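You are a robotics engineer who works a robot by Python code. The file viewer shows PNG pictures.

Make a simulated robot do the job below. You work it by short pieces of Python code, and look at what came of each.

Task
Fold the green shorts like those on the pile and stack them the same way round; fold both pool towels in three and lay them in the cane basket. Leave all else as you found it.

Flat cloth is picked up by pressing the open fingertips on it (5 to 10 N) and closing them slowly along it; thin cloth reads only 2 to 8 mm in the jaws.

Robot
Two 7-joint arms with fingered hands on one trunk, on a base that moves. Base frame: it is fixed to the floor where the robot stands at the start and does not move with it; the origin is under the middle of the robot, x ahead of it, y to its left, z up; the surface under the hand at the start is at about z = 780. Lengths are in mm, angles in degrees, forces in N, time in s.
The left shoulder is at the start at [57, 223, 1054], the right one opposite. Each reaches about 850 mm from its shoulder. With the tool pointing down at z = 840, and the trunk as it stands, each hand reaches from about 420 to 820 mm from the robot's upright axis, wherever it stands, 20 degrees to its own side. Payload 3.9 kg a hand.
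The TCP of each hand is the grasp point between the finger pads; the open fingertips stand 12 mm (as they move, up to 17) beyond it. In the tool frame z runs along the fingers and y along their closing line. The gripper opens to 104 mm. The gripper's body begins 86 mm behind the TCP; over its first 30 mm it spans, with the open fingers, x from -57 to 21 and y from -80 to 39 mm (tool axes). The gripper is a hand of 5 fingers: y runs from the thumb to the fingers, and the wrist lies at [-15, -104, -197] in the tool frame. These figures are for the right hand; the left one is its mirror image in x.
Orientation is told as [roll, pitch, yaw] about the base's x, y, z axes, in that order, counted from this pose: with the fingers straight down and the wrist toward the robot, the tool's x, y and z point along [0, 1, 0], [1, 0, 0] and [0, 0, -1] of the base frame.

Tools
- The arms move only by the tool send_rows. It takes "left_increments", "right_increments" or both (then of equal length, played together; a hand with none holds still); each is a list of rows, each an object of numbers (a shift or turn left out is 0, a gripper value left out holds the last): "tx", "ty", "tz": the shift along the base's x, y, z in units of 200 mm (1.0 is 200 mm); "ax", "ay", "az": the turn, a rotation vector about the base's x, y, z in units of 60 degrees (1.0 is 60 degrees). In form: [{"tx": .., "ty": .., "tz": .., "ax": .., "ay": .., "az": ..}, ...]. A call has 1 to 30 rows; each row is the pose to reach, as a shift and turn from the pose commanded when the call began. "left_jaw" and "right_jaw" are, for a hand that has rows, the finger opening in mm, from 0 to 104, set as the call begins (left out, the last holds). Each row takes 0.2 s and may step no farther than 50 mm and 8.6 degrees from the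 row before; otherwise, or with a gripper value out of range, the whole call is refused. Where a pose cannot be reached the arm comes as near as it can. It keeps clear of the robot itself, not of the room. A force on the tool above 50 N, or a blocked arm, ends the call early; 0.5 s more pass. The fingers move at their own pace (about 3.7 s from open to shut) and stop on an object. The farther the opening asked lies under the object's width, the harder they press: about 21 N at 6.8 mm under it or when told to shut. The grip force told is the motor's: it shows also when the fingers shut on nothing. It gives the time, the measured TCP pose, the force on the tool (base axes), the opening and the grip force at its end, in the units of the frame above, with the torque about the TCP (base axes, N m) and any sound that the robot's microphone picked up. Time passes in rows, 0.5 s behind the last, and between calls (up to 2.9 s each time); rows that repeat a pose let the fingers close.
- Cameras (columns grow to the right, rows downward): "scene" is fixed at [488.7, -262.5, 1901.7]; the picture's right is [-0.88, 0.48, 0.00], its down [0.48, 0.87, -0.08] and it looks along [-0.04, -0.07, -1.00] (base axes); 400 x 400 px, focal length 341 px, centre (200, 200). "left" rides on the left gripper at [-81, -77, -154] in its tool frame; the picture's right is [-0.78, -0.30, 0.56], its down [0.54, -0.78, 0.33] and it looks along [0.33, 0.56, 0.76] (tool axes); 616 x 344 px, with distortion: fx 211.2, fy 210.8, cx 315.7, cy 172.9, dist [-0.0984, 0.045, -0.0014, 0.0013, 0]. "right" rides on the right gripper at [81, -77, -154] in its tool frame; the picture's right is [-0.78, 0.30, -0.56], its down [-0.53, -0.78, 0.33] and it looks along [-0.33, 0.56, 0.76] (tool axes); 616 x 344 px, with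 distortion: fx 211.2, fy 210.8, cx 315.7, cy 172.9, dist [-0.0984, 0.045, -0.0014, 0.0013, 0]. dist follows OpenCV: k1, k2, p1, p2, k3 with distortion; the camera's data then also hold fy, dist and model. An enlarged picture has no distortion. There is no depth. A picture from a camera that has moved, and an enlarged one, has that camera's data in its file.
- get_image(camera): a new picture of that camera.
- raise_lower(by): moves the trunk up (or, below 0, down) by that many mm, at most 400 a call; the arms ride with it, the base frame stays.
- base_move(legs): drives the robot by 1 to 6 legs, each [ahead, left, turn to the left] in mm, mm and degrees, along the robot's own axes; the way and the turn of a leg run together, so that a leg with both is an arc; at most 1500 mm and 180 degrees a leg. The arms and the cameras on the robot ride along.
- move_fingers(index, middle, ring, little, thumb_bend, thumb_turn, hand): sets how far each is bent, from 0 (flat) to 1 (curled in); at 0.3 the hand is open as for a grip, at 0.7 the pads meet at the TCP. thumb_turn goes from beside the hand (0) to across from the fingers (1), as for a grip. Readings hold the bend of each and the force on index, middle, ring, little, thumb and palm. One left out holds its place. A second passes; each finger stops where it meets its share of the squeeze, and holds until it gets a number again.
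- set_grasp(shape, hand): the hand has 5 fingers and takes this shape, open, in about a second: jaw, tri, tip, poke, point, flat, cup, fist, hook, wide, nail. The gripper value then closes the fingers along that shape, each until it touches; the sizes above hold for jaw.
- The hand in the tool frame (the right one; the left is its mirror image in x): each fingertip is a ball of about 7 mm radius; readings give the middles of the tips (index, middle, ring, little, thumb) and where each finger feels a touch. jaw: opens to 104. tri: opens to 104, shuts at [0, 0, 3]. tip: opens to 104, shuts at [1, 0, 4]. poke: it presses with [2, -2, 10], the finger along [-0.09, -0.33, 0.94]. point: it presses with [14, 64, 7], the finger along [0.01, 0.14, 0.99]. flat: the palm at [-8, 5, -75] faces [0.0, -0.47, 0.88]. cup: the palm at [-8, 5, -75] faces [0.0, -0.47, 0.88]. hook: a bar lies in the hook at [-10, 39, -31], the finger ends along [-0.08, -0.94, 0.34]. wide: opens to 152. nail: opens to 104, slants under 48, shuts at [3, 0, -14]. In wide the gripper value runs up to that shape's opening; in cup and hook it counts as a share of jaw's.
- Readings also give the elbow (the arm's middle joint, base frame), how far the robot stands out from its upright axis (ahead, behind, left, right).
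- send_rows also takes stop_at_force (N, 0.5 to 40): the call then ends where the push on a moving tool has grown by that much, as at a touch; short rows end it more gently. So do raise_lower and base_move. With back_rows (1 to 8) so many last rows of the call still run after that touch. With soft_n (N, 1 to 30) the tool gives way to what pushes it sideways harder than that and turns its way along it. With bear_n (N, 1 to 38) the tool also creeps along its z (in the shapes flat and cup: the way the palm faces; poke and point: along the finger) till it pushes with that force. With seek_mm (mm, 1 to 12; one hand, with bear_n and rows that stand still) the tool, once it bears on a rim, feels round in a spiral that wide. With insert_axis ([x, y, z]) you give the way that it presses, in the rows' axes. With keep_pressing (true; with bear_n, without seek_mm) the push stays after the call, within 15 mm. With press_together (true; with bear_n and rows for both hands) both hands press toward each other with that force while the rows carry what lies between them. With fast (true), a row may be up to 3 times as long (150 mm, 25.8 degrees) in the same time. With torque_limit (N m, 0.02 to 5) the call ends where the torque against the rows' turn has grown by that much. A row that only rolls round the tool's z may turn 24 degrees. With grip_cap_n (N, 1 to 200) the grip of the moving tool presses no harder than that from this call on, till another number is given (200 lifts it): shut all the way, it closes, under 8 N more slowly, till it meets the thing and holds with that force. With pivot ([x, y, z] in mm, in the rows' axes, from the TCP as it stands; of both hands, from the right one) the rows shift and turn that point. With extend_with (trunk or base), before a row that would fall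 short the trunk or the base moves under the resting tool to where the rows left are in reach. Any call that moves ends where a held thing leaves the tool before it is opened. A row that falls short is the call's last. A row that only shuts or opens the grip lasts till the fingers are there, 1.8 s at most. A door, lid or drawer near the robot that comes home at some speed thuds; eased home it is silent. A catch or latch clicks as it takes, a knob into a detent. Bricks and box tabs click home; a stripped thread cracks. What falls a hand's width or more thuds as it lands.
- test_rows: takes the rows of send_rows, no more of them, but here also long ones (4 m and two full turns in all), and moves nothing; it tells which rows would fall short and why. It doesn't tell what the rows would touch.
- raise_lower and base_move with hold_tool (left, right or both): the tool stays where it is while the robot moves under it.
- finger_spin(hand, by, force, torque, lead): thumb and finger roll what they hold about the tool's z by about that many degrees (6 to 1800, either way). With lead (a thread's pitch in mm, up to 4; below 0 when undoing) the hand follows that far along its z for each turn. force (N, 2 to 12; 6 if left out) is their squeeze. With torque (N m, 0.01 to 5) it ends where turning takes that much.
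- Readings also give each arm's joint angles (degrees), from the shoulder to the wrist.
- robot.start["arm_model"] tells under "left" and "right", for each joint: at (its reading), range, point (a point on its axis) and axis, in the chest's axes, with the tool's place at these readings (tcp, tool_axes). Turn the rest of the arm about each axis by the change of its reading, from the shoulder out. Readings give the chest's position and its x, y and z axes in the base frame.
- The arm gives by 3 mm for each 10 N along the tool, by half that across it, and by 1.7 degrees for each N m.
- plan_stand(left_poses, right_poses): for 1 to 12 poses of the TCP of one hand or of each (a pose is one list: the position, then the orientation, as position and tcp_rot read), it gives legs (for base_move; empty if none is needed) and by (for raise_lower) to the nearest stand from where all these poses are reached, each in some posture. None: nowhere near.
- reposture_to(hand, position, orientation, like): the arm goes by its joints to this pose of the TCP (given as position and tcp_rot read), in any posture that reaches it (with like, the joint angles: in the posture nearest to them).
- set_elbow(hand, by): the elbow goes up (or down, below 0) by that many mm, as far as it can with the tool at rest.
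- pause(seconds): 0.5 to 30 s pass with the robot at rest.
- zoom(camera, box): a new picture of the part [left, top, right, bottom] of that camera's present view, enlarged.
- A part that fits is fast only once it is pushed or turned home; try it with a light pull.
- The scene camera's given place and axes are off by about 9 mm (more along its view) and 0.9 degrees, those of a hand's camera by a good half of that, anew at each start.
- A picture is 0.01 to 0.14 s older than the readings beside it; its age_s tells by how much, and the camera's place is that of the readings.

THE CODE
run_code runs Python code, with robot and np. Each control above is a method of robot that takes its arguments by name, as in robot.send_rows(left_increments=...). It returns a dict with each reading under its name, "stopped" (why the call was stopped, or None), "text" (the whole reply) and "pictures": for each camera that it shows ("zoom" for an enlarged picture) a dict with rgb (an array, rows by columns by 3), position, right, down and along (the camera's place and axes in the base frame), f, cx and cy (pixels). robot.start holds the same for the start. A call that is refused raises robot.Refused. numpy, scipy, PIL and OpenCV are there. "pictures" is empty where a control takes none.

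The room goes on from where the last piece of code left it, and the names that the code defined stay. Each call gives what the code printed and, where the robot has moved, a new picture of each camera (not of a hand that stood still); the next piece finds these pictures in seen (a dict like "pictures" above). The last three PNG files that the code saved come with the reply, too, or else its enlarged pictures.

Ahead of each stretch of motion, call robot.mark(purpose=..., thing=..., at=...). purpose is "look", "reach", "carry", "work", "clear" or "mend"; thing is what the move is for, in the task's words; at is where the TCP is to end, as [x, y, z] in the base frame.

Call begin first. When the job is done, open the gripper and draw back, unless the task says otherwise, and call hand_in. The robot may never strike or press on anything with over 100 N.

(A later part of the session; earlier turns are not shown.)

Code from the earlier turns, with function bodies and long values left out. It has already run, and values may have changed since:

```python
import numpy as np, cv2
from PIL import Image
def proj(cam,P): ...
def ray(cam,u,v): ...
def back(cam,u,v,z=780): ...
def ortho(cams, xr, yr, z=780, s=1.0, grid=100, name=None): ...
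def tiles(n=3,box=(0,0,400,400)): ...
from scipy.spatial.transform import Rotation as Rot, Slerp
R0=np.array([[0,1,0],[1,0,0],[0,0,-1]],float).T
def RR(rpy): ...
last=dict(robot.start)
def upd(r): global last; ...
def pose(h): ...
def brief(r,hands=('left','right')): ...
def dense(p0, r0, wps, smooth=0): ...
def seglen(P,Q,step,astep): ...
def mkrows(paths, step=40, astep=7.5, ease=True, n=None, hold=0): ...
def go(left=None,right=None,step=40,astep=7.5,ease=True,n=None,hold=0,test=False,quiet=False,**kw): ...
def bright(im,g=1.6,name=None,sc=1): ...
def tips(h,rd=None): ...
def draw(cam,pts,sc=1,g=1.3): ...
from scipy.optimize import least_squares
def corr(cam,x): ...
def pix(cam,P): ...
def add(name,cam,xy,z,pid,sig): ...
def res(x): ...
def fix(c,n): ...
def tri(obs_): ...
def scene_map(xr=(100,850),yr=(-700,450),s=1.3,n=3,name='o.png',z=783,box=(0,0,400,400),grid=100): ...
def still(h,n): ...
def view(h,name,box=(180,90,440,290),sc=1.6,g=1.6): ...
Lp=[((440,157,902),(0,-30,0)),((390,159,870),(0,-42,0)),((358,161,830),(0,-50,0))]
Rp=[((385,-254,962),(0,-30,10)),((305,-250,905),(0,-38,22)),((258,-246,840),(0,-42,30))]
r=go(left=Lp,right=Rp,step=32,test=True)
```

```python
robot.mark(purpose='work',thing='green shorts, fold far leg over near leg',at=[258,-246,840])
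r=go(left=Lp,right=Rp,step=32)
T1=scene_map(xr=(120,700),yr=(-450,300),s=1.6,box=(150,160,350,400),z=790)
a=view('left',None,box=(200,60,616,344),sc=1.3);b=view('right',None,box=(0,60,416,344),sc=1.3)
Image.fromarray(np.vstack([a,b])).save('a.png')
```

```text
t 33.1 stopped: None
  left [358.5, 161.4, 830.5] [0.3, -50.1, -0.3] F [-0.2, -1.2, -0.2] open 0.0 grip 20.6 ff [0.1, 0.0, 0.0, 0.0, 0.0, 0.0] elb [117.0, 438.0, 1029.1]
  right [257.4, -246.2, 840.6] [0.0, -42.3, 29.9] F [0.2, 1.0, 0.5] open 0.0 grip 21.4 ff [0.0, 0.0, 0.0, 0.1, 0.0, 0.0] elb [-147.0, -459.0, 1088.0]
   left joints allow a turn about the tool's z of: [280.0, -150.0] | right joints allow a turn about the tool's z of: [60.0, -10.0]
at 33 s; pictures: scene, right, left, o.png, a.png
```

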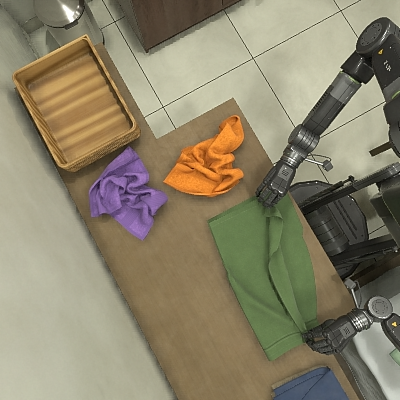

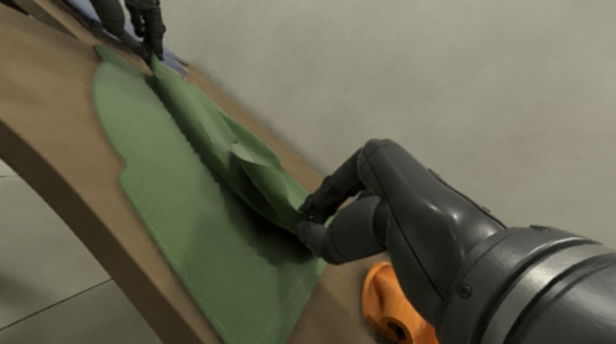

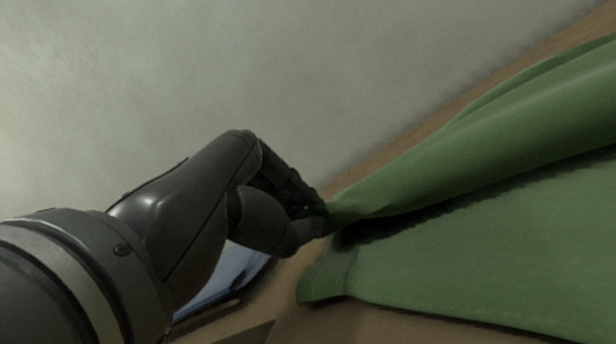

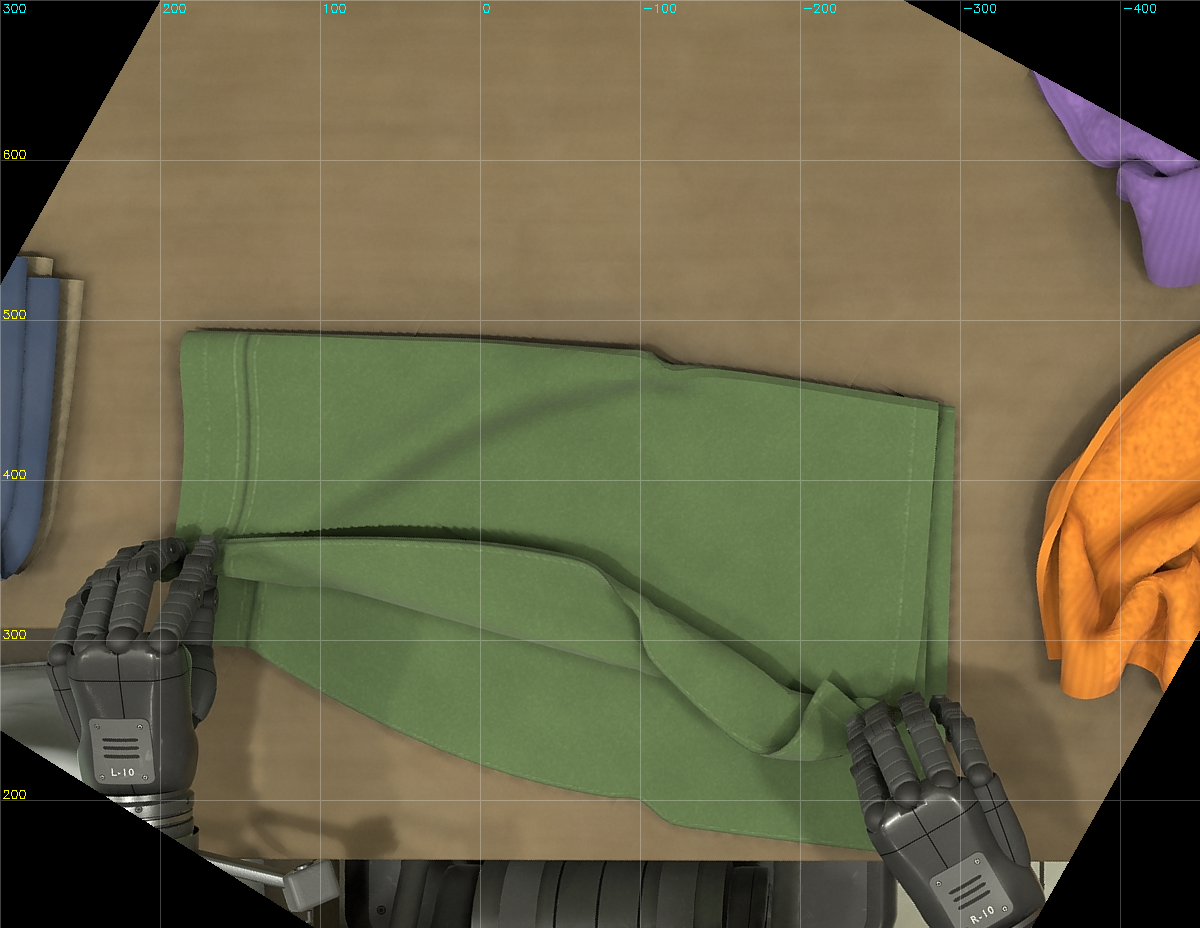

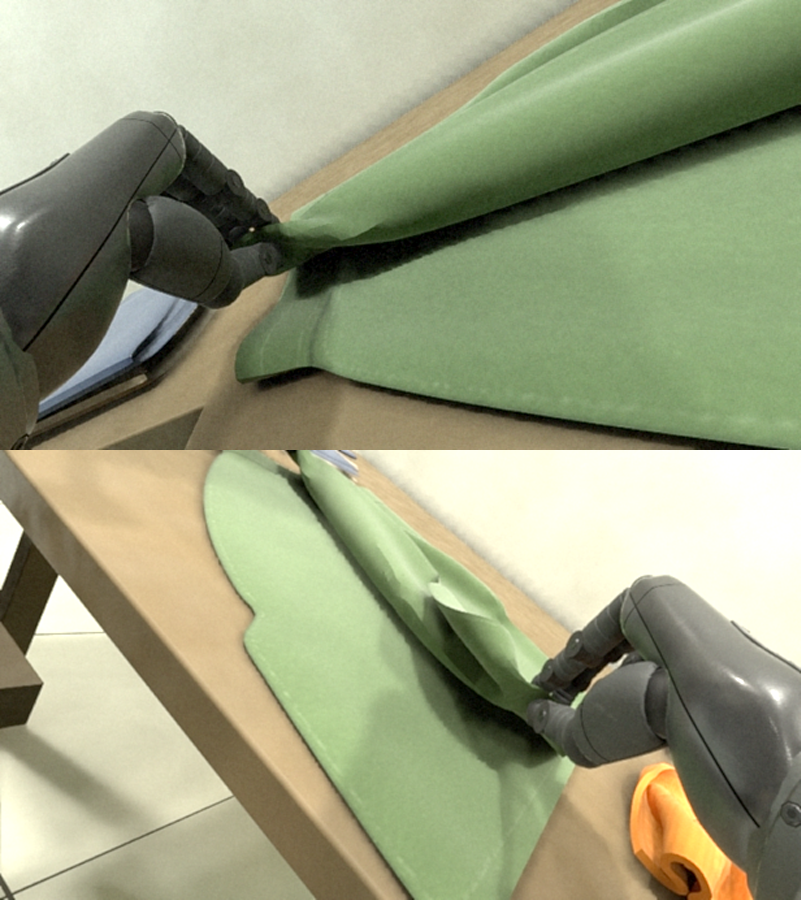

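```python
r=go(left=[((352,163,820),(0,-50,0))],right=[((246,-255,822),(0,-42,30))],step=15,quiet=True)
robot.mark(purpose='clear',thing='green shorts',at=[205,-262,835])
r=go(left=[((350,163,821),None),((318,165,832),None)],right=[((244,-255,823),None),((210,-262,835),None)],n=8,ease=False,left_jaw=40,right_jaw=40)
T1=scene_map(xr=(120,700),yr=(-450,300),s=1.6,box=(150,160,350,400),z=790)
a=view('left',None,box=(200,60,616,344),sc=1.3);b=view('right',None,box=(0,60,416,344),sc=1.3)
Image.fromarray(np.vstack([a,b])).save('a.png')
```

```text
t 36.4 stopped: None
  left [317.5, 165.0, 831.6] [-0.5, -50.0, 0.8] F [0.0, 0.1, 0.4] open 40.0 grip 0.1 ff [0.0, 0.0, 0.1, 0.0, 0.1, 0.1] elb [101.0, 443.0, 1028.0]
  right [209.7, -262.5, 835.4] [0.2, -41.7, 29.7] F [0.3, 0.7, 0.9] open 38.6 grip 0.1 ff [0.0, 0.0, 0.0, 0.0, 0.1, 0.0] elb [-170.9, -460.0, 1118.0]
   left joints allow a turn about the tool's z of: [270.0, -150.0] | right joints allow a turn about the tool's z of: [70.0, 0.0]
at 36 s; pictures: scene, right, left, o.png, a.png
```

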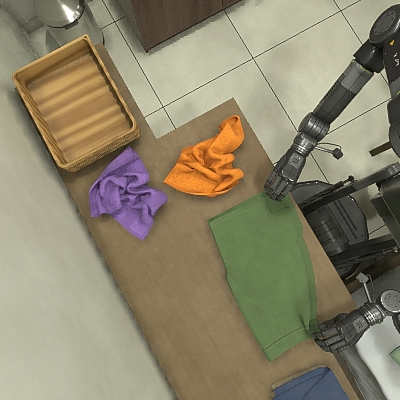

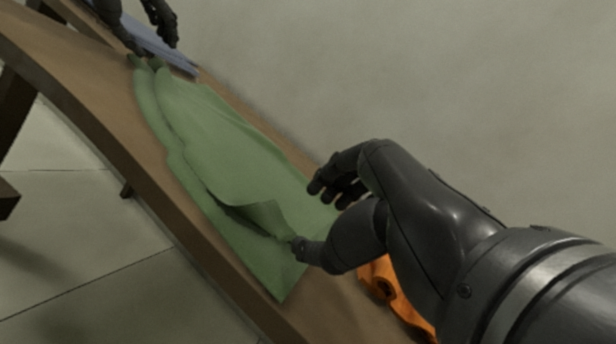

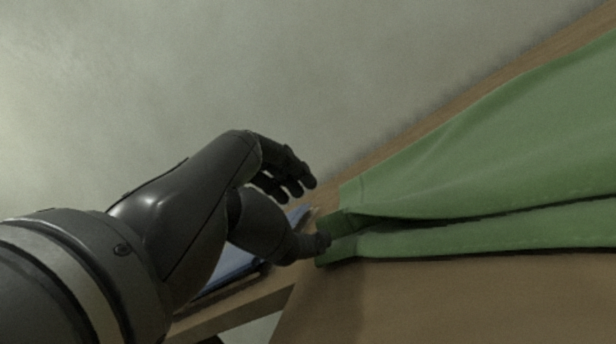

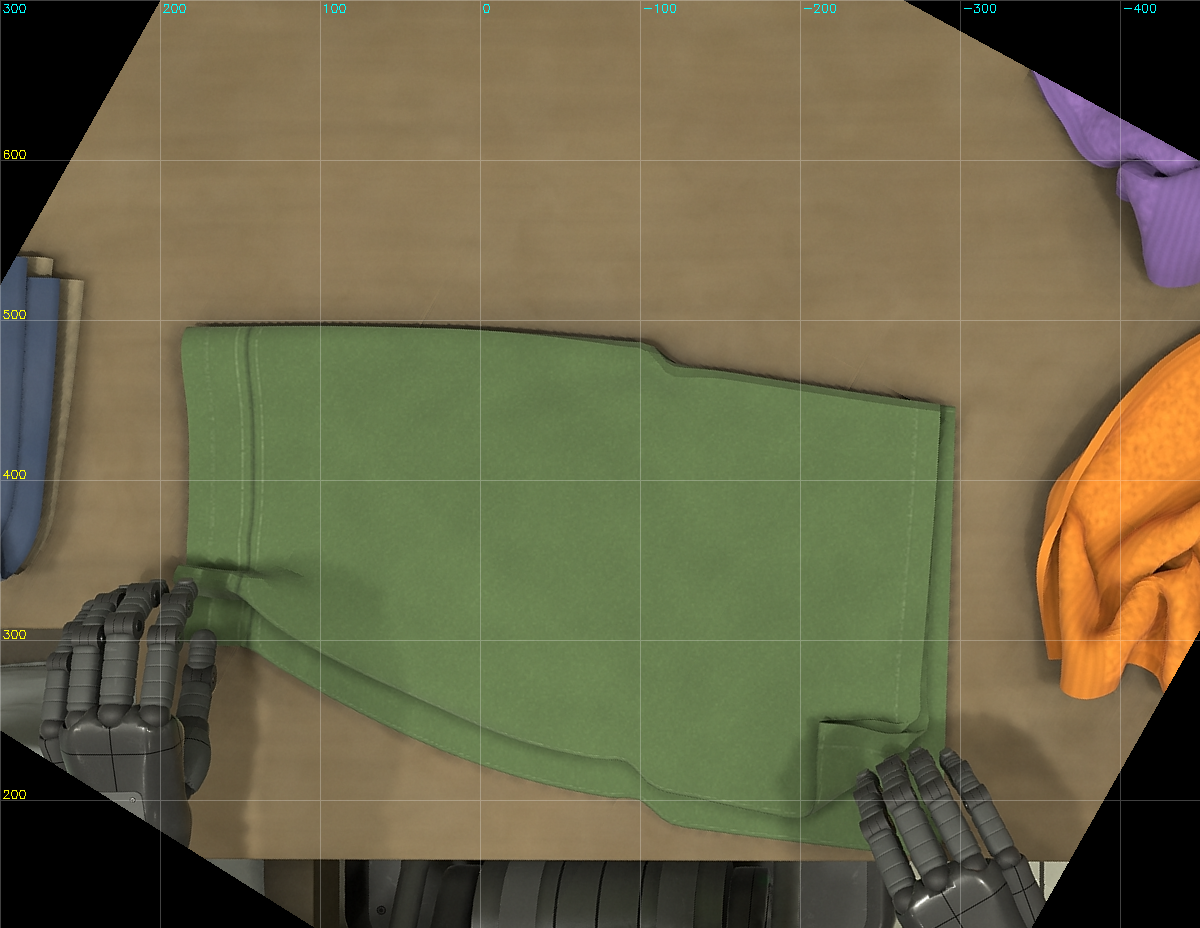

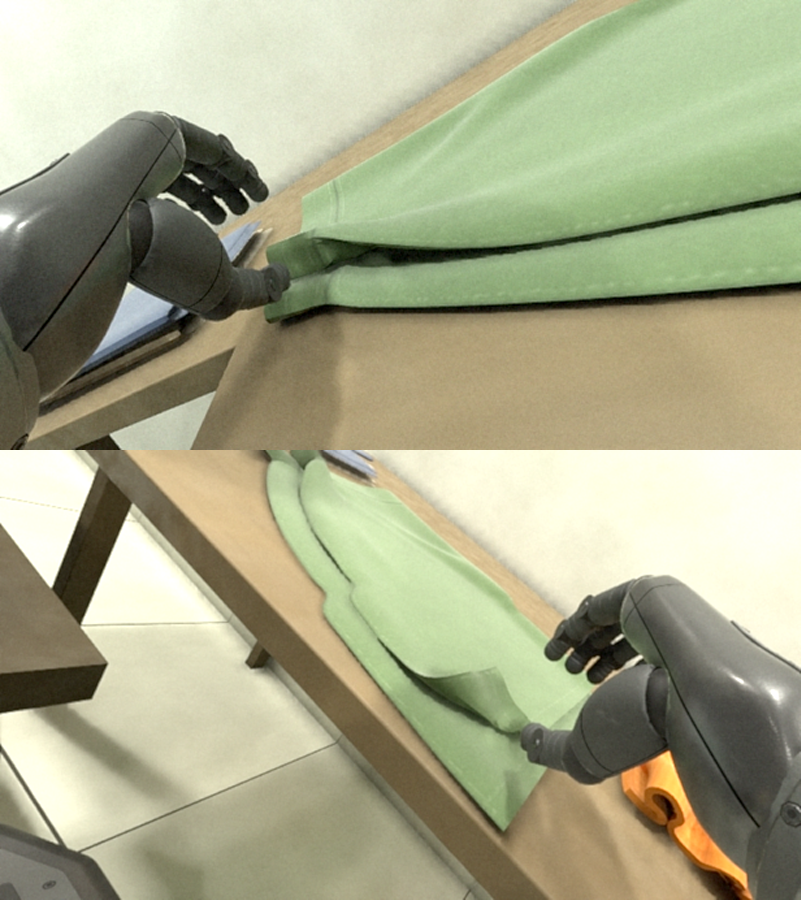

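```python
zr=fix(robot.zoom(camera='right',box=[190,170,350,310])['pictures']['zoom'],'right')
zl=fix(robot.zoom(camera='left',box=[290,170,420,280])['pictures']['zoom'],'left')
Image.fromarray(np.vstack([bright(zl['rgb'],1.6,sc=1.5),bright(zr['rgb'],1.5,sc=1.5)])).save('a.png')
s1=fix(robot.zoom(camera='scene',box=[250,175,317,242])['pictures']['zoom'],'scene')
s2=fix(robot.zoom(camera='scene',box=[275,295,342,362])['pictures']['zoom'],'scene')
o1=ortho(s1,(140,300),(-330,-170),z=795,s=4,grid=20);o2=ortho(s2,(260,420),(70,230),z=795,s=4,grid=20)
bright(np.hstack([o2,o1]),1.3,'o.png');
```

```text
at 36 s; pictures: a.png, o.png
```

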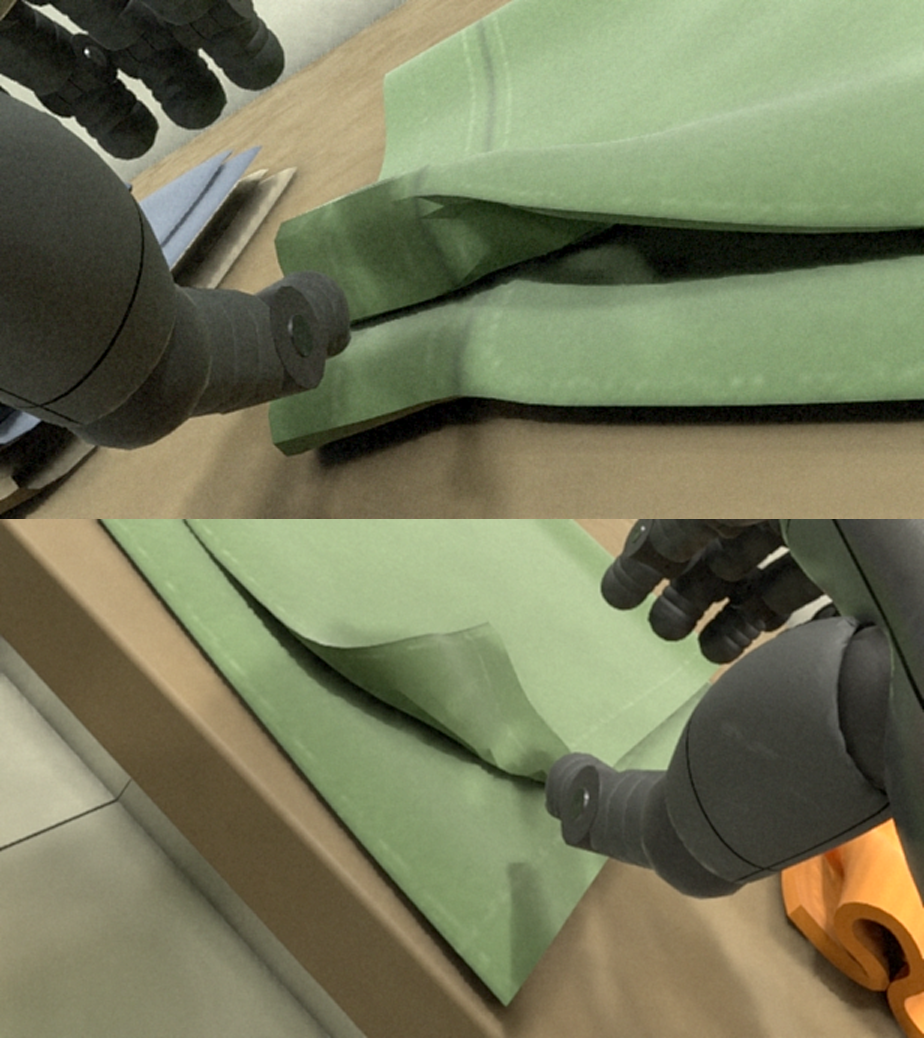

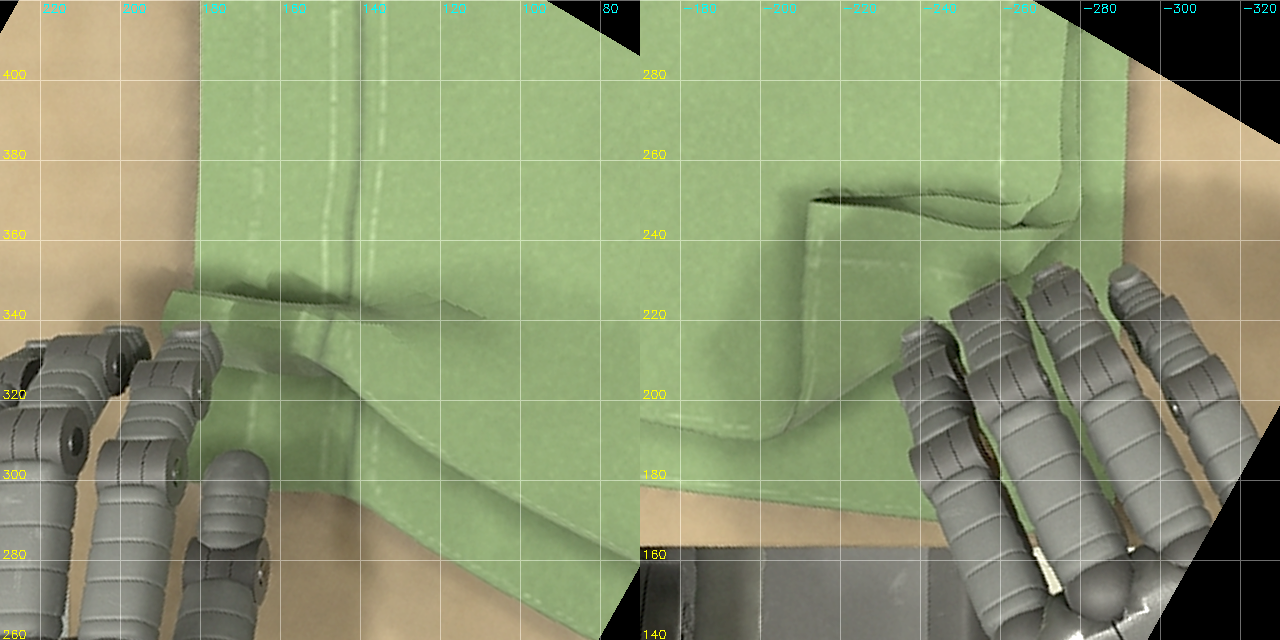

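```python
print('hem tip',tri([(zr,(489/1.5,105/1.5)),(s1,pix(s1,[249.75,-212,795]))]))
print('lower hem corner',back(zr,507/1.5,(1004-519)/1.5,785))
print('waist tip',tri([(zl,(278/1.5,226/1.5)),(s2,pix(s2,[347,187,795]))]))
print('centre fold corner',tri([(zl,(386/1.5,74/1.5)),(T1[4],pix(T1[4],[494,186,790]))]))
z=fix(robot.zoom(camera='scene',box=[290,170,400,400])['pictures']['zoom'],'scene')
bright(z['rgb'],1.5,'a.png',2.5)
z2=robot.zoom(camera='right',box=[0,0,300,344])['pictures']['zoom']
bright(z2['rgb'],1.8,'b.png',2);print(z2['position'])
```

```text
hem tip [ 251.7 -213.5  803.1]
lower hem corner [ 164.3 -289.1  785. ]
waist tip [348.4 182.  812.5]
centre fold corner [493.7 183.1 800.1]
[  30.  -272.9  899.2]
at 36 s; pictures: a.png, b.png
```

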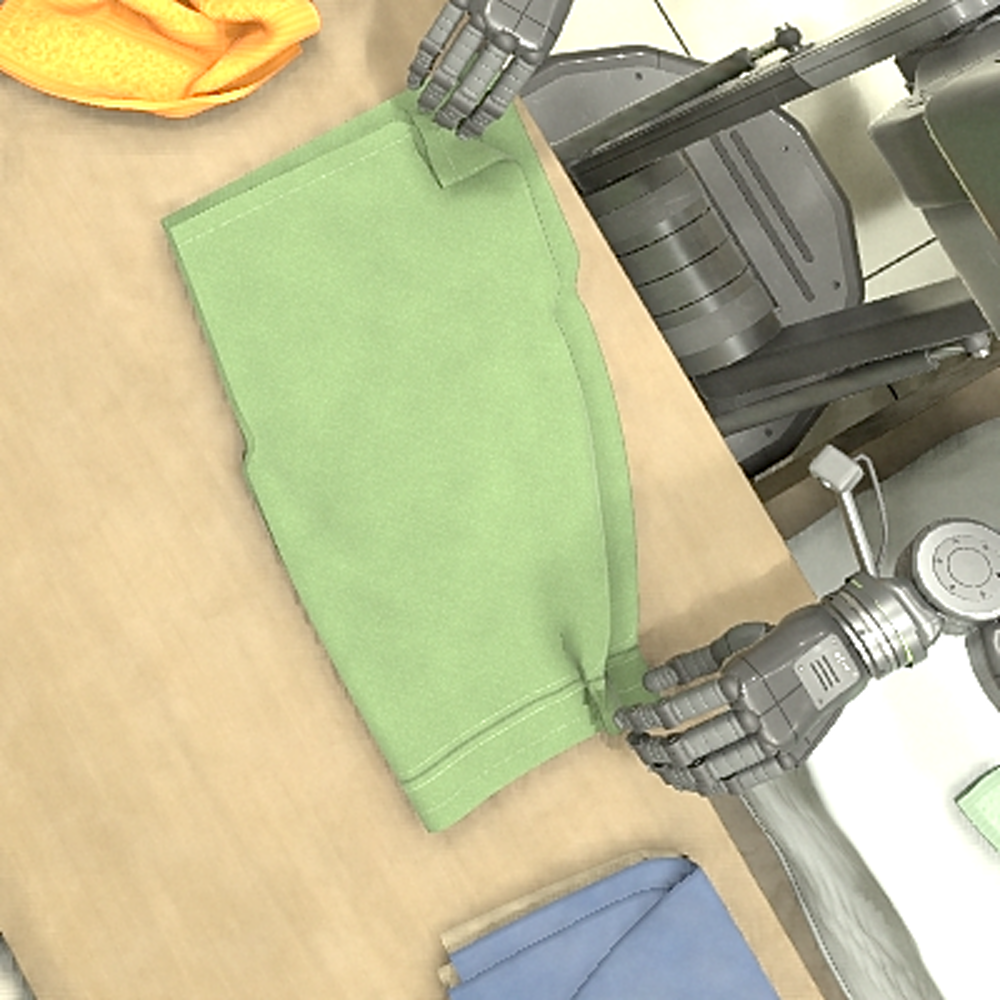

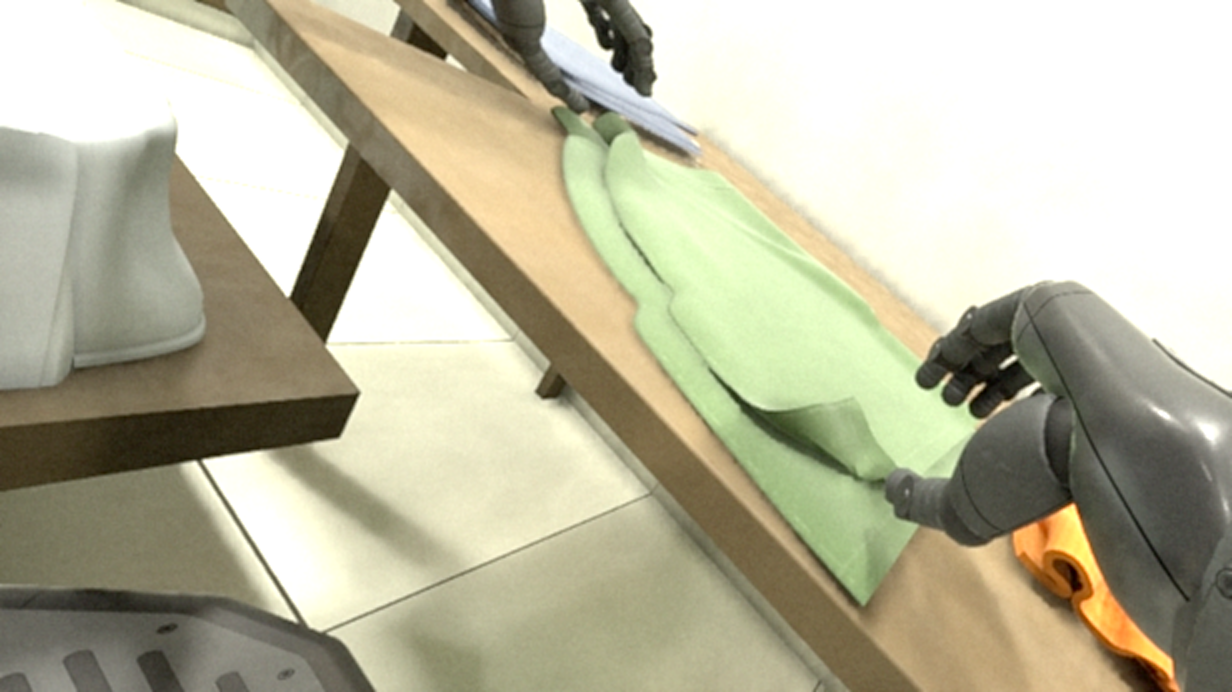

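```python
L_a=[((313,158,852),(0,-28,0)),((313,152,835),(0,0,0)),((313,152,808),(0,0,0))]
R_a=[((212,-245,855),(0,-24,33)),((218,-224,832),(0,0,35)),((218,-224,804),(0,0,35))]
L_b=[((248,152,804),(0,0,0))];R_b=[((128,-287,802),(0,0,35))]
r=go(left=L_a+L_b,right=R_a+R_b,step=25,test=True)
```

```text
right hand would fall short: row 14 (row 14: joint 1, 7 at its end (1 is at the shoulder); short by 13.0 mm and 0.0 degrees; another posture of the arm reaches the last pose; with extend_with the robot looks for a place from which the rows are in reach)
left fingertips at the last pose, as now bent (base frame): [[275.0, 146.0, 800.0], [275.0, 163.0, 800.0], [275.0, 180.0, 804.0], [278.0, 195.0, 816.0], [220.0, 152.0, 801.0]]
right fingertips at the last pose, as now bent (base frame): [[147.0, -266.0, 798.0], [156.0, -280.0, 798.0], [165.0, -293.0, 802.0], [177.0, -305.0, 814.0], [105.0, -303.0, 798.0]]
at 36 s; pictures: scene
```

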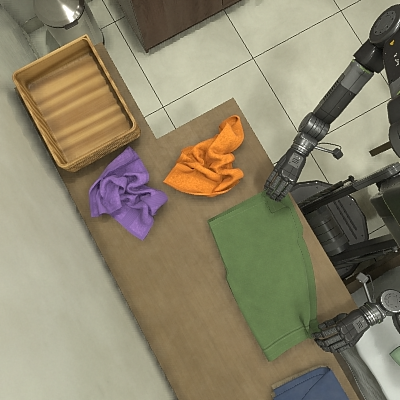

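```python
robot.mark(purpose='mend',thing='green shorts, turned-back corners',at=[142,-277,802])
r=go(left=L_a,right=R_a,step=22,astep=6,left_jaw=90,right_jaw=90)
print(tips('left'),tips('right'))
a=view('left',None,sc=1.2);b=view('right',None,sc=1.2)
Image.fromarray(np.vstack([a,b])).save('a.png')
```

```text
t 39.2 stopped: None
  left [313.2, 152.6, 807.5] [0.0, -0.1, -0.1] F [-0.2, 0.2, 0.7] open 91.3 grip 0.0 ff [0.0, 0.1, 0.0, 0.1, 0.0, 0.0] elb [151.0, 458.0, 1073.0]
  right [218.1, -223.4, 803.7] [0.2, -0.1, 35.3] F [0.0, 0.1, -0.1] open 91.3 grip 0.1 ff [0.0, 0.0, 0.0, 0.0, 0.1, 0.0] elb [-79.0, -487.0, 1082.0]
   left joints allow a turn about the tool's z of: [80.0, -50.0] | right joints allow a turn about the tool's z of: [10.0, -10.0]
[[364.9 146.4 803.2]
 [365.5 163.4 803.7]
 [366.4 180.6 807.2]
 [364.6 195.9 824. ]
 [259.8 153.  804.8]] [[ 255.8 -189.1  799.7]
 [ 266.8 -202.3  798.8]
 [ 275.9 -214.6  802.8]
 [ 285.  -228.7  819.5]
 [ 175.1 -253.5  800.2]]
at 39 s; pictures: scene, right, left, a.png
```

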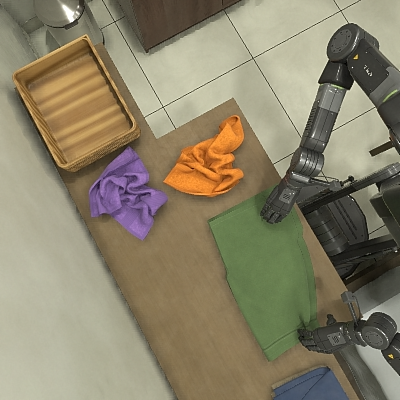

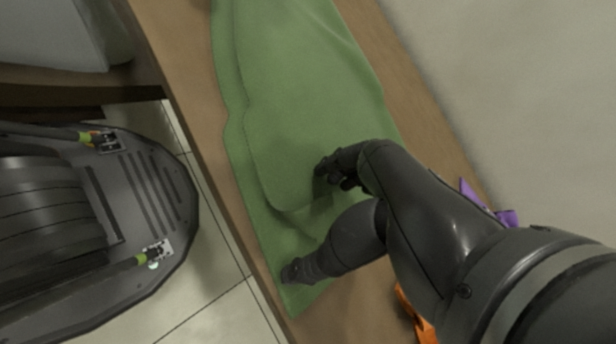

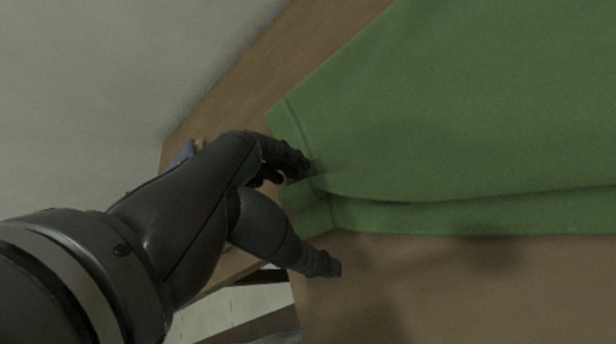

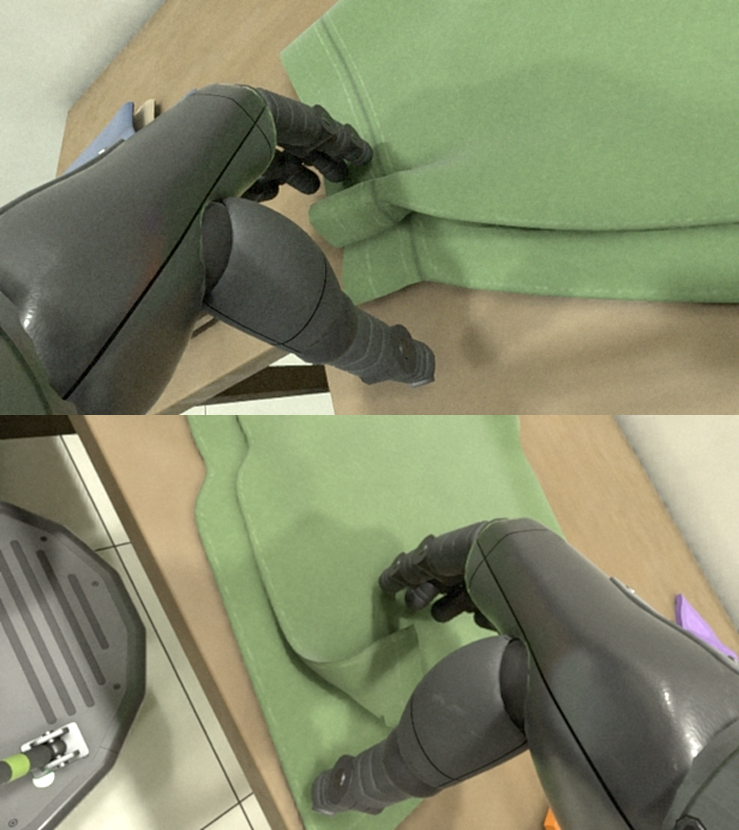

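```python
r=go(left=[((280,152,805),(0,0,0)),((255,152,803),(0,0,0))],right=[((180,-250,802),(0,0,35)),((142,-277,801),(0,0,35))],step=12,left_jaw=62,right_jaw=62)
a=view('left',None,sc=1.2);b=view('right',None,sc=1.2)
Image.fromarray(np.vstack([a,b])).save('a.png')
T1=scene_map(xr=(120,600),yr=(-450,300),s=1.6,box=(170,160,350,400),z=790,n=2)
```

```text
t 41.4 stopped: None
  left [255.3, 151.5, 803.5] [0.0, -0.2, -0.1] F [-0.2, -0.1, 0.6] open 60.8 grip 0.0 ff [0.1, 0.0, 0.0, 0.1, 0.0, 0.1] elb [128.0, 463.0, 1063.0]
  right [142.1, -277.5, 801.5] [0.0, 0.1, 34.8] F [0.2, 0.1, 0.0] open 64.7 grip 0.0 ff [0.1, 0.0, 0.1, 0.0, 0.0, 0.0] elb [-129.0, -507.0, 1168.0]
   left joints allow a turn about the tool's z of: [80.0, -70.0] | right joints allow a turn about the tool's z of: [20.0, -20.0]
at 41 s; pictures: scene, right, left, a.png, o.png
```

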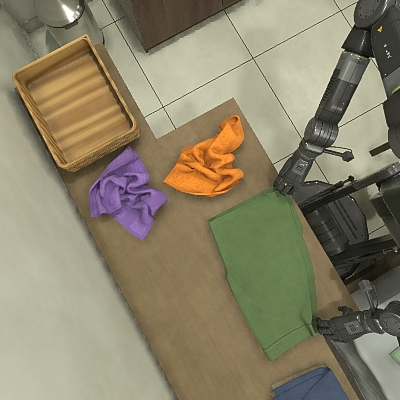

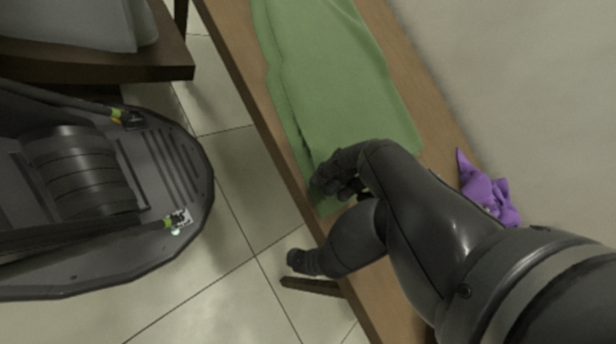

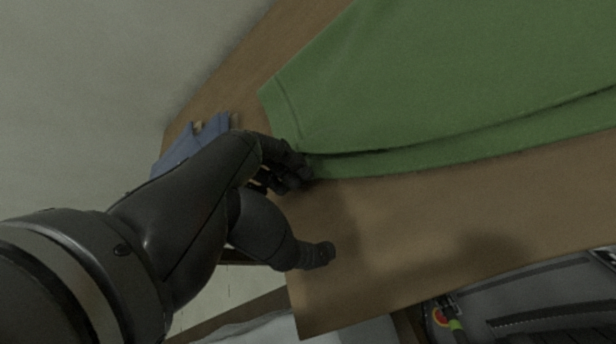

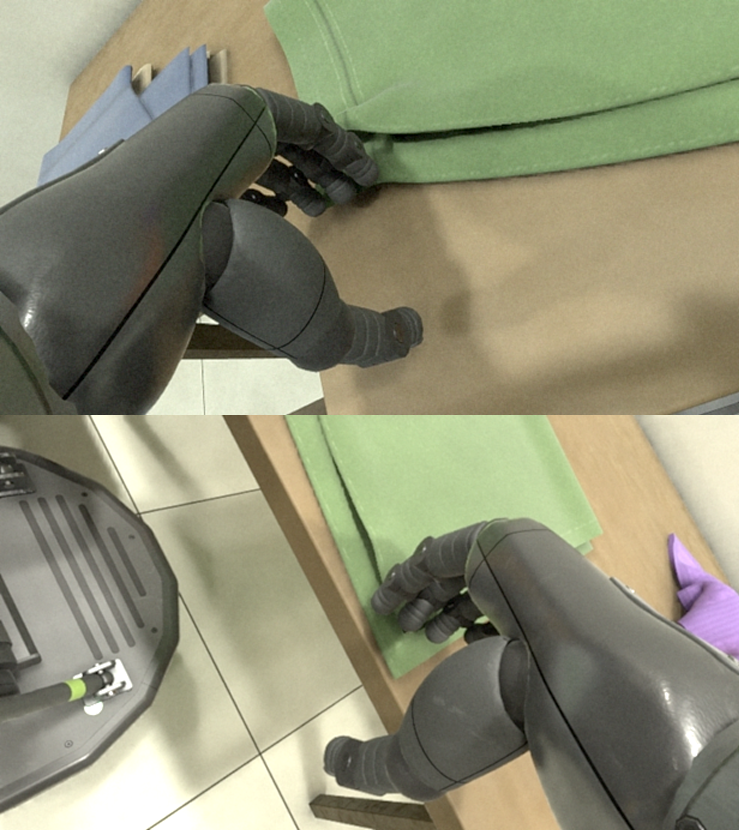

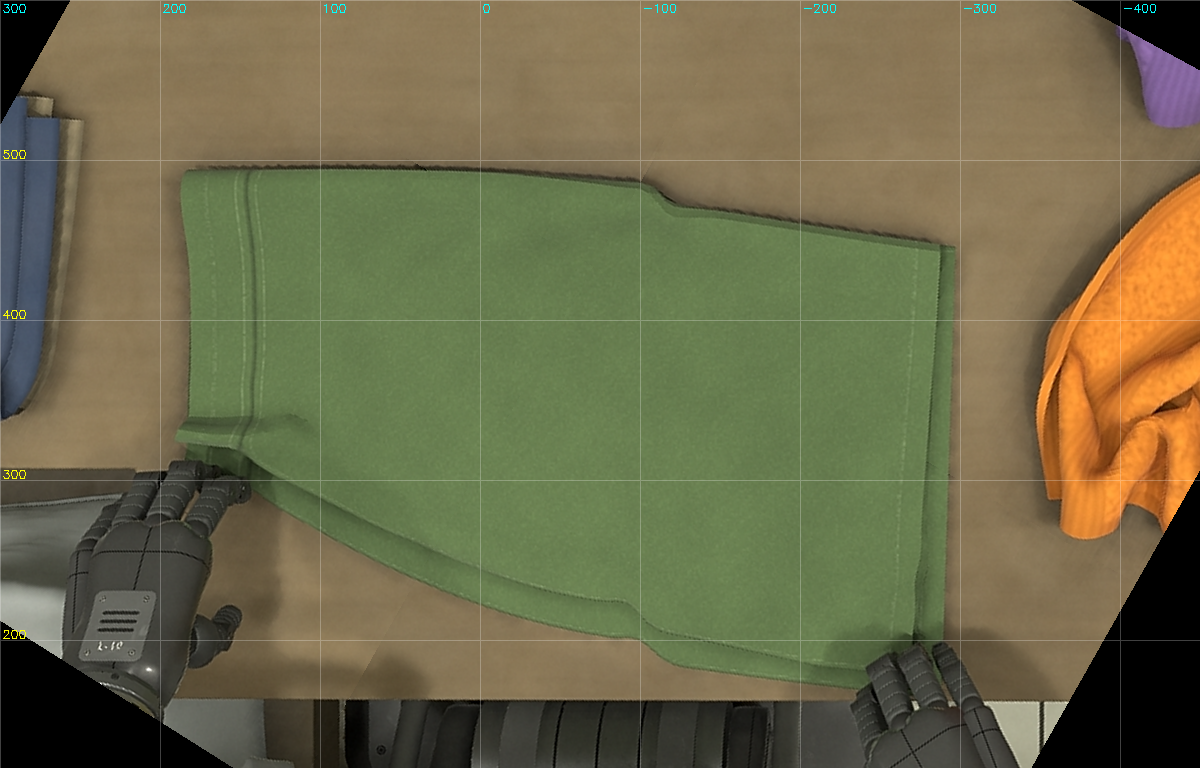

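```python
print(last['right_joint angles'],last['left_joint angles'])
def ori(yaw=0,lean=0,side=0):
    # lean>0: fingers point forward along the hand's own heading; side: roll about the closing line
    return tuple((Rot.from_euler('z',yaw,degrees=True)*Rot.from_euler('y',-lean,degrees=True)*Rot.from_euler('x',side,degrees=True)).as_euler('xyz',degrees=True))
R_a=[((190,-235,865),ori(40)),((350,70,870),ori(80,-3)),((392,157,825),ori(90,-4))]
L_a=[((255,175,860),ori(0)),((290,300,920),ori(-20)),((310,350,930),ori(-30))]
go(left=L_a,right=R_a,test=True);
go(right=R_a+[((392,157,797),ori(90,-4)),((392,100,930),ori(90,10)),((388,-80,1000),ori(90,20)),((383,-230,930),ori(90,30)),((380,-300,835),ori(90,35))],test=True,step=100,astep=25);
```

```text
[-65.3, 60.0, 3.4, 133.0, -161.2, 23.3, -165.7] [31.9, 50.5, -93.0, 131.8, -7.7, -81.5, 92.9]
right hand would fall short: row 13, 14, 15 (row 13: joint 7 at its end (1 is at the shoulder); short by 5.0 mm and 1.0 degrees; another posture of the arm reaches the last pose; with extend_with the robot looks for a place from which the rows are in reach)
left fingertips at the last pose, as now bent (base frame): [[340.0, 326.0, 926.0], [348.0, 340.0, 926.0], [357.0, 355.0, 930.0], [367.0, 367.0, 942.0], [276.0, 369.0, 927.0]]
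right fingertips at the last pose, as now bent (base frame): [[385.0, 195.0, 817.0], [402.0, 195.0, 818.0], [418.0, 195.0, 822.0], [434.0, 199.0, 834.0], [392.0, 118.0, 823.0]]
right hand would fall short: row 6, 7, 8, 9, 10, 11, 12 (row 6: joint 7 at its end (1 is at the shoulder); short by 64.0 mm and 6.0 degrees; another posture of the arm reaches the last pose; with extend_with the robot looks for a place from which the rows are in reach)
right fingertips at the last pose, as now bent (base frame): [[373.0, -266.0, 852.0], [390.0, -266.0, 853.0], [406.0, -269.0, 856.0], [422.0, -273.0, 868.0], [380.0, -329.0, 809.0]]
at 41 s; pictures: scene
```

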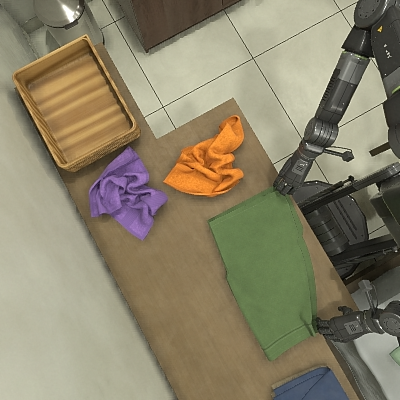

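```python
AM=robot.start['arm_model']
def chest(rd=None):
    rd=rd or last
    return np.array(rd['chest position'],float),np.array(rd['chest axes'],float).T
def fk(h,q,ch=None):
    m=AM[h];Rm=np.eye(3);t=np.zeros(3);pts=[]
    for i in range(7):
        p=np.array(m['point'][i]);a=np.array(m['axis'][i]);a=a/np.linalg.norm(a)
        pts.append(Rm@p+t)
        Ri=cv2.Rodrigues(a*np.radians(q[i]-m['at'][i]))[0]
        t=Rm@(p-Ri@p)+t;Rm=Rm@Ri
    cp,cR=ch or chest()
    return cp+cR@(Rm@np.array(m['tcp'])+t),cR@Rm@np.array(m['tool_axes']).T,[cp+cR@p for p in pts]
def ik(h,pos,rpy,q0,ch=None,w=0.02):
    Rt=RR(rpy).as_matrix()@R0;rg=np.array(AM[h]['range']);mid=rg.mean(1);half=(rg[:,1]-rg[:,0])/2
    def f(q):
        p,R,_=fk(h,q,ch)
        return np.r_[p-np.array(pos),np.degrees(cv2.Rodrigues(R@Rt.T)[0].ravel())*3,w*(q-q0),1.5*((q-mid)/half)**4]
    s=least_squares(f,np.clip(q0,rg[:,0]+1,rg[:,1]-1),bounds=(rg[:,0],rg[:,1]),max_nfev=60)
    r_=f(s.x);return s.x,np.linalg.norm(r_[:3]),np.linalg.norm(r_[3:6])/3,fk(h,s.x,ch)[2][3]
print(fk('right',last['right_joint angles'])[0],last['right_position'])
q=np.array([60,40,-60,90,30,-80,60.])
for p,o in [((392,157,830),ori(90,-4)),((392,157,797),ori(90,-4)),((392,100,930),ori(90,10)),((388,-80,1000),ori(90,20)),((383,-230,930),ori(90,30)),((380,-300,835),ori(90,35))]:
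    q,e,ea,el=ik('right',p,o,q);print(p,q,round(e,1),round(ea,1),el)
print(ik('right',(200,-230,900),ori(40),q))
```

```text
[ 140.4 -277.2  802. ] [142.1, -277.5, 801.5]
(392, 157, 830) [ 50.6  -0.8 -73.5  69.5  63.3 -60.  -29.8] 0.0 0.0 [ 263.5 -199.9 1050.2]
(392, 157, 797) [ 49.4  -1.8 -76.   64.3  64.8 -55.5 -33.1] 0.0 0.0 [ 258.1 -193.8 1044.4]
(392, 100, 930) [ 51.6  16.6 -65.7  92.4  75.1 -58.7 -30.1] 0.0 0.0 [ 262.  -299.5 1061.6]
(388, -80, 1000) [ 42.2  44.2 -45.  106.4 101.5 -64.3 -49.4] 0.0 0.0 [ 181.9 -441.4 1081.6]
(383, -230, 930) [ 21.3  51.5 -25.6  87.5 121.1 -77.2 -85.2] 0.0 0.0 [ 100.4 -474.3 1063.7]
(380, -300, 835) [  22.3   44.7  -25.6   57.6  122.6  -91.1 -108.8] 0.0 0.0 [ 114.4 -447.6 1039.3]
(array([-32.3,  17.5,  20.2, 144. ,  51.7, -84.6, -33.2]), np.float64(8.719475962166372), np.float64(2.9943098448269168), array([-142.8, -328.2,  980.9]))
at 41 s; pictures: none, as the robot has not moved
```

```python
robot.mark(purpose='reach',thing='green shorts, waistband',at=[392,157,797])
r=go(left=[((255,175,865),ori(0)),((330,380,950),ori(-30))],right=[((165,-265,850),ori(38)),((250,-200,915),ori(45))],left_jaw=60,right_jaw=56)
try:
    r=upd(robot.reposture_to(hand='right',position=[392,150,895],orientation=list(ori(90,-4)),like=[52,5,-72,82,63,-66,-25]));brief(r,['right']);print(r['right_joint angles'])
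except robot.Refused as e: print(e)
```

```text
t 44.4 stopped: None
  left [329.9, 380.1, 950.0] [-0.1, 0.2, -30.1] F [-0.4, -0.1, 0.8] open 59.9 grip 0.2 ff [0.0, 0.0, 0.0, 0.1, 0.0, 0.1] elb [-5.0, 550.0, 1275.0]
  right [249.5, -199.7, 914.3] [-0.2, 0.1, 45.3] F [0.4, 0.2, 0.0] open 56.0 grip 0.0 ff [0.1, 0.0, 0.1, 0.0, 0.0, 0.0] elb [5.0, -526.0, 1128.0]
   left joints allow a turn about the tool's z of: [180.0, 0.0] | right joints allow a turn about the tool's z of: [0.0, 0.0]
t 50.2 stopped: None
  right [391.8, 150.1, 895.0] [0.1, 4.1, 90.1] F [0.1, 0.3, 0.0] open 56.0 grip 0.0 ff [0.0, 0.0, 0.0, 0.1, 0.1, 0.0] elb [279.1, -215.0, 1065.0]
   
[53.8, 1.9, -69.3, 79.9, 63.1, -68.5, -23.7]
at 50 s; pictures: scene, right, left
```

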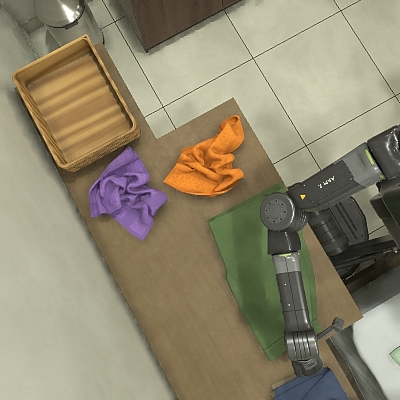

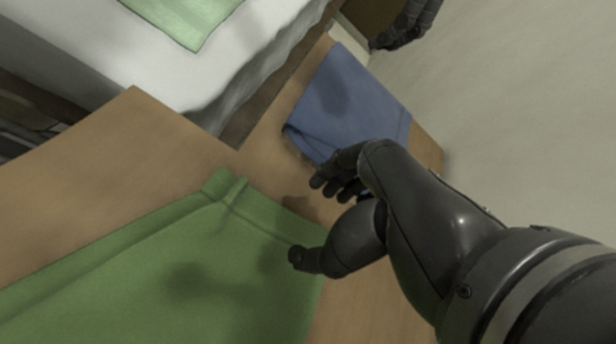

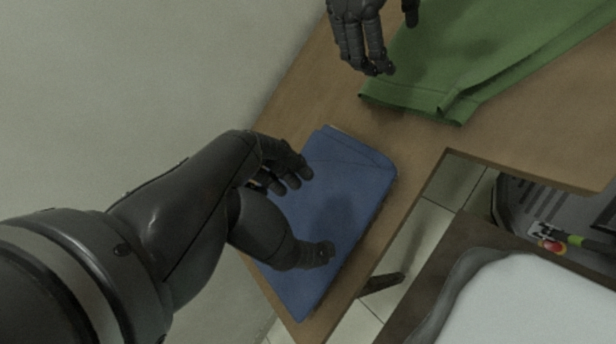

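```python
a=robot.zoom(camera='right',box=[90,0,290,110])['pictures']['zoom']
b=robot.zoom(camera='scene',box=[350,325,400,375])['pictures']['zoom']
c=robot.zoom(camera='left',box=[340,50,500,140])['pictures']['zoom']
bright(a['rgb'],1.3,'a.png',1.5);bright(b['rgb'],1.0,'b.png',1.5);bright(c['rgb'],1.6,'c.png',1.8);
```

```text
at 50 s; pictures: a.png, b.png, c.png
```

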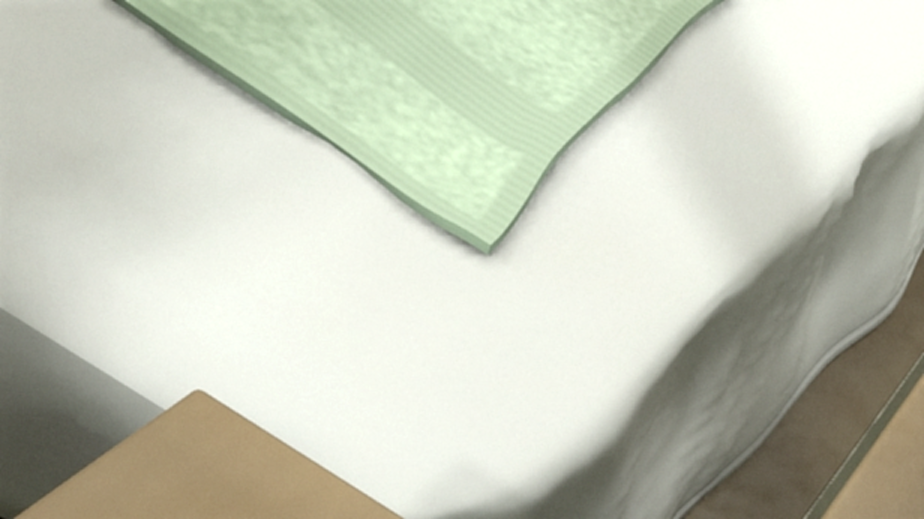

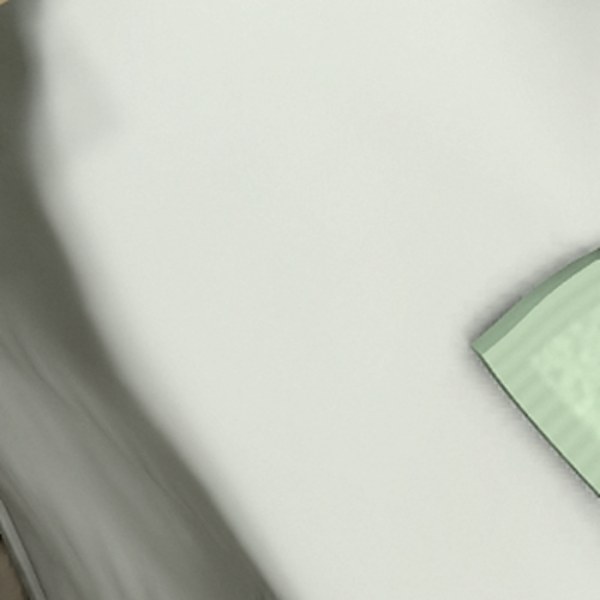

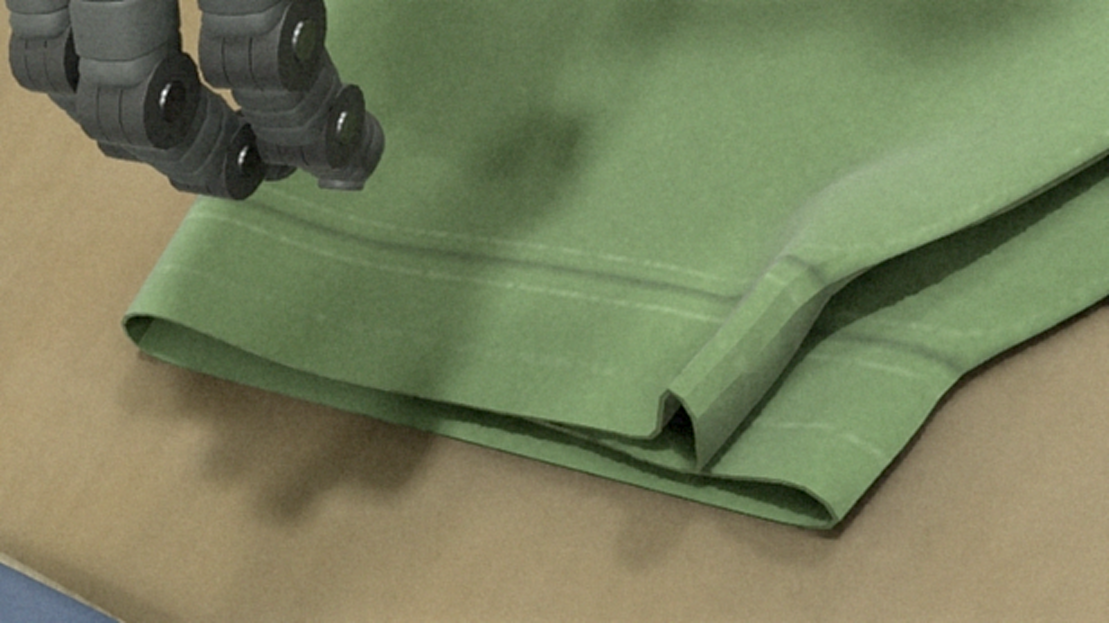

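```python
r=go(right=[((392,157,803),ori(90,-3))],step=30,quiet=True)
r=upd(robot.send_rows(**still('right',4),bear_n=7));brief(r,['right']);print(tips('right'))
c=robot.zoom(camera='left',box=[340,50,500,140])['pictures']['zoom'];bright(c['rgb'],1.6,'c.png',1.6);
```

```text
t 52.7 stopped: None
  right [391.8, 156.8, 794.2] [-0.3, 2.8, 90.2] F [-0.3, -0.2, 4.7] open 55.7 grip 0.0 ff [3.7, 0.1, 0.0, 0.0, 0.1, 0.0] elb [250.0, -198.0, 1031.0]
   right joints allow a turn about the tool's z of: [70.0, -40.0]
[[385.  191.5 788.8]
 [403.  191.3 787.4]
 [418.6 192.6 793.1]
 [434.7 196.  804.3]
 [391.7 120.2 793.3]]
at 53 s; pictures: scene, right, c.png
```

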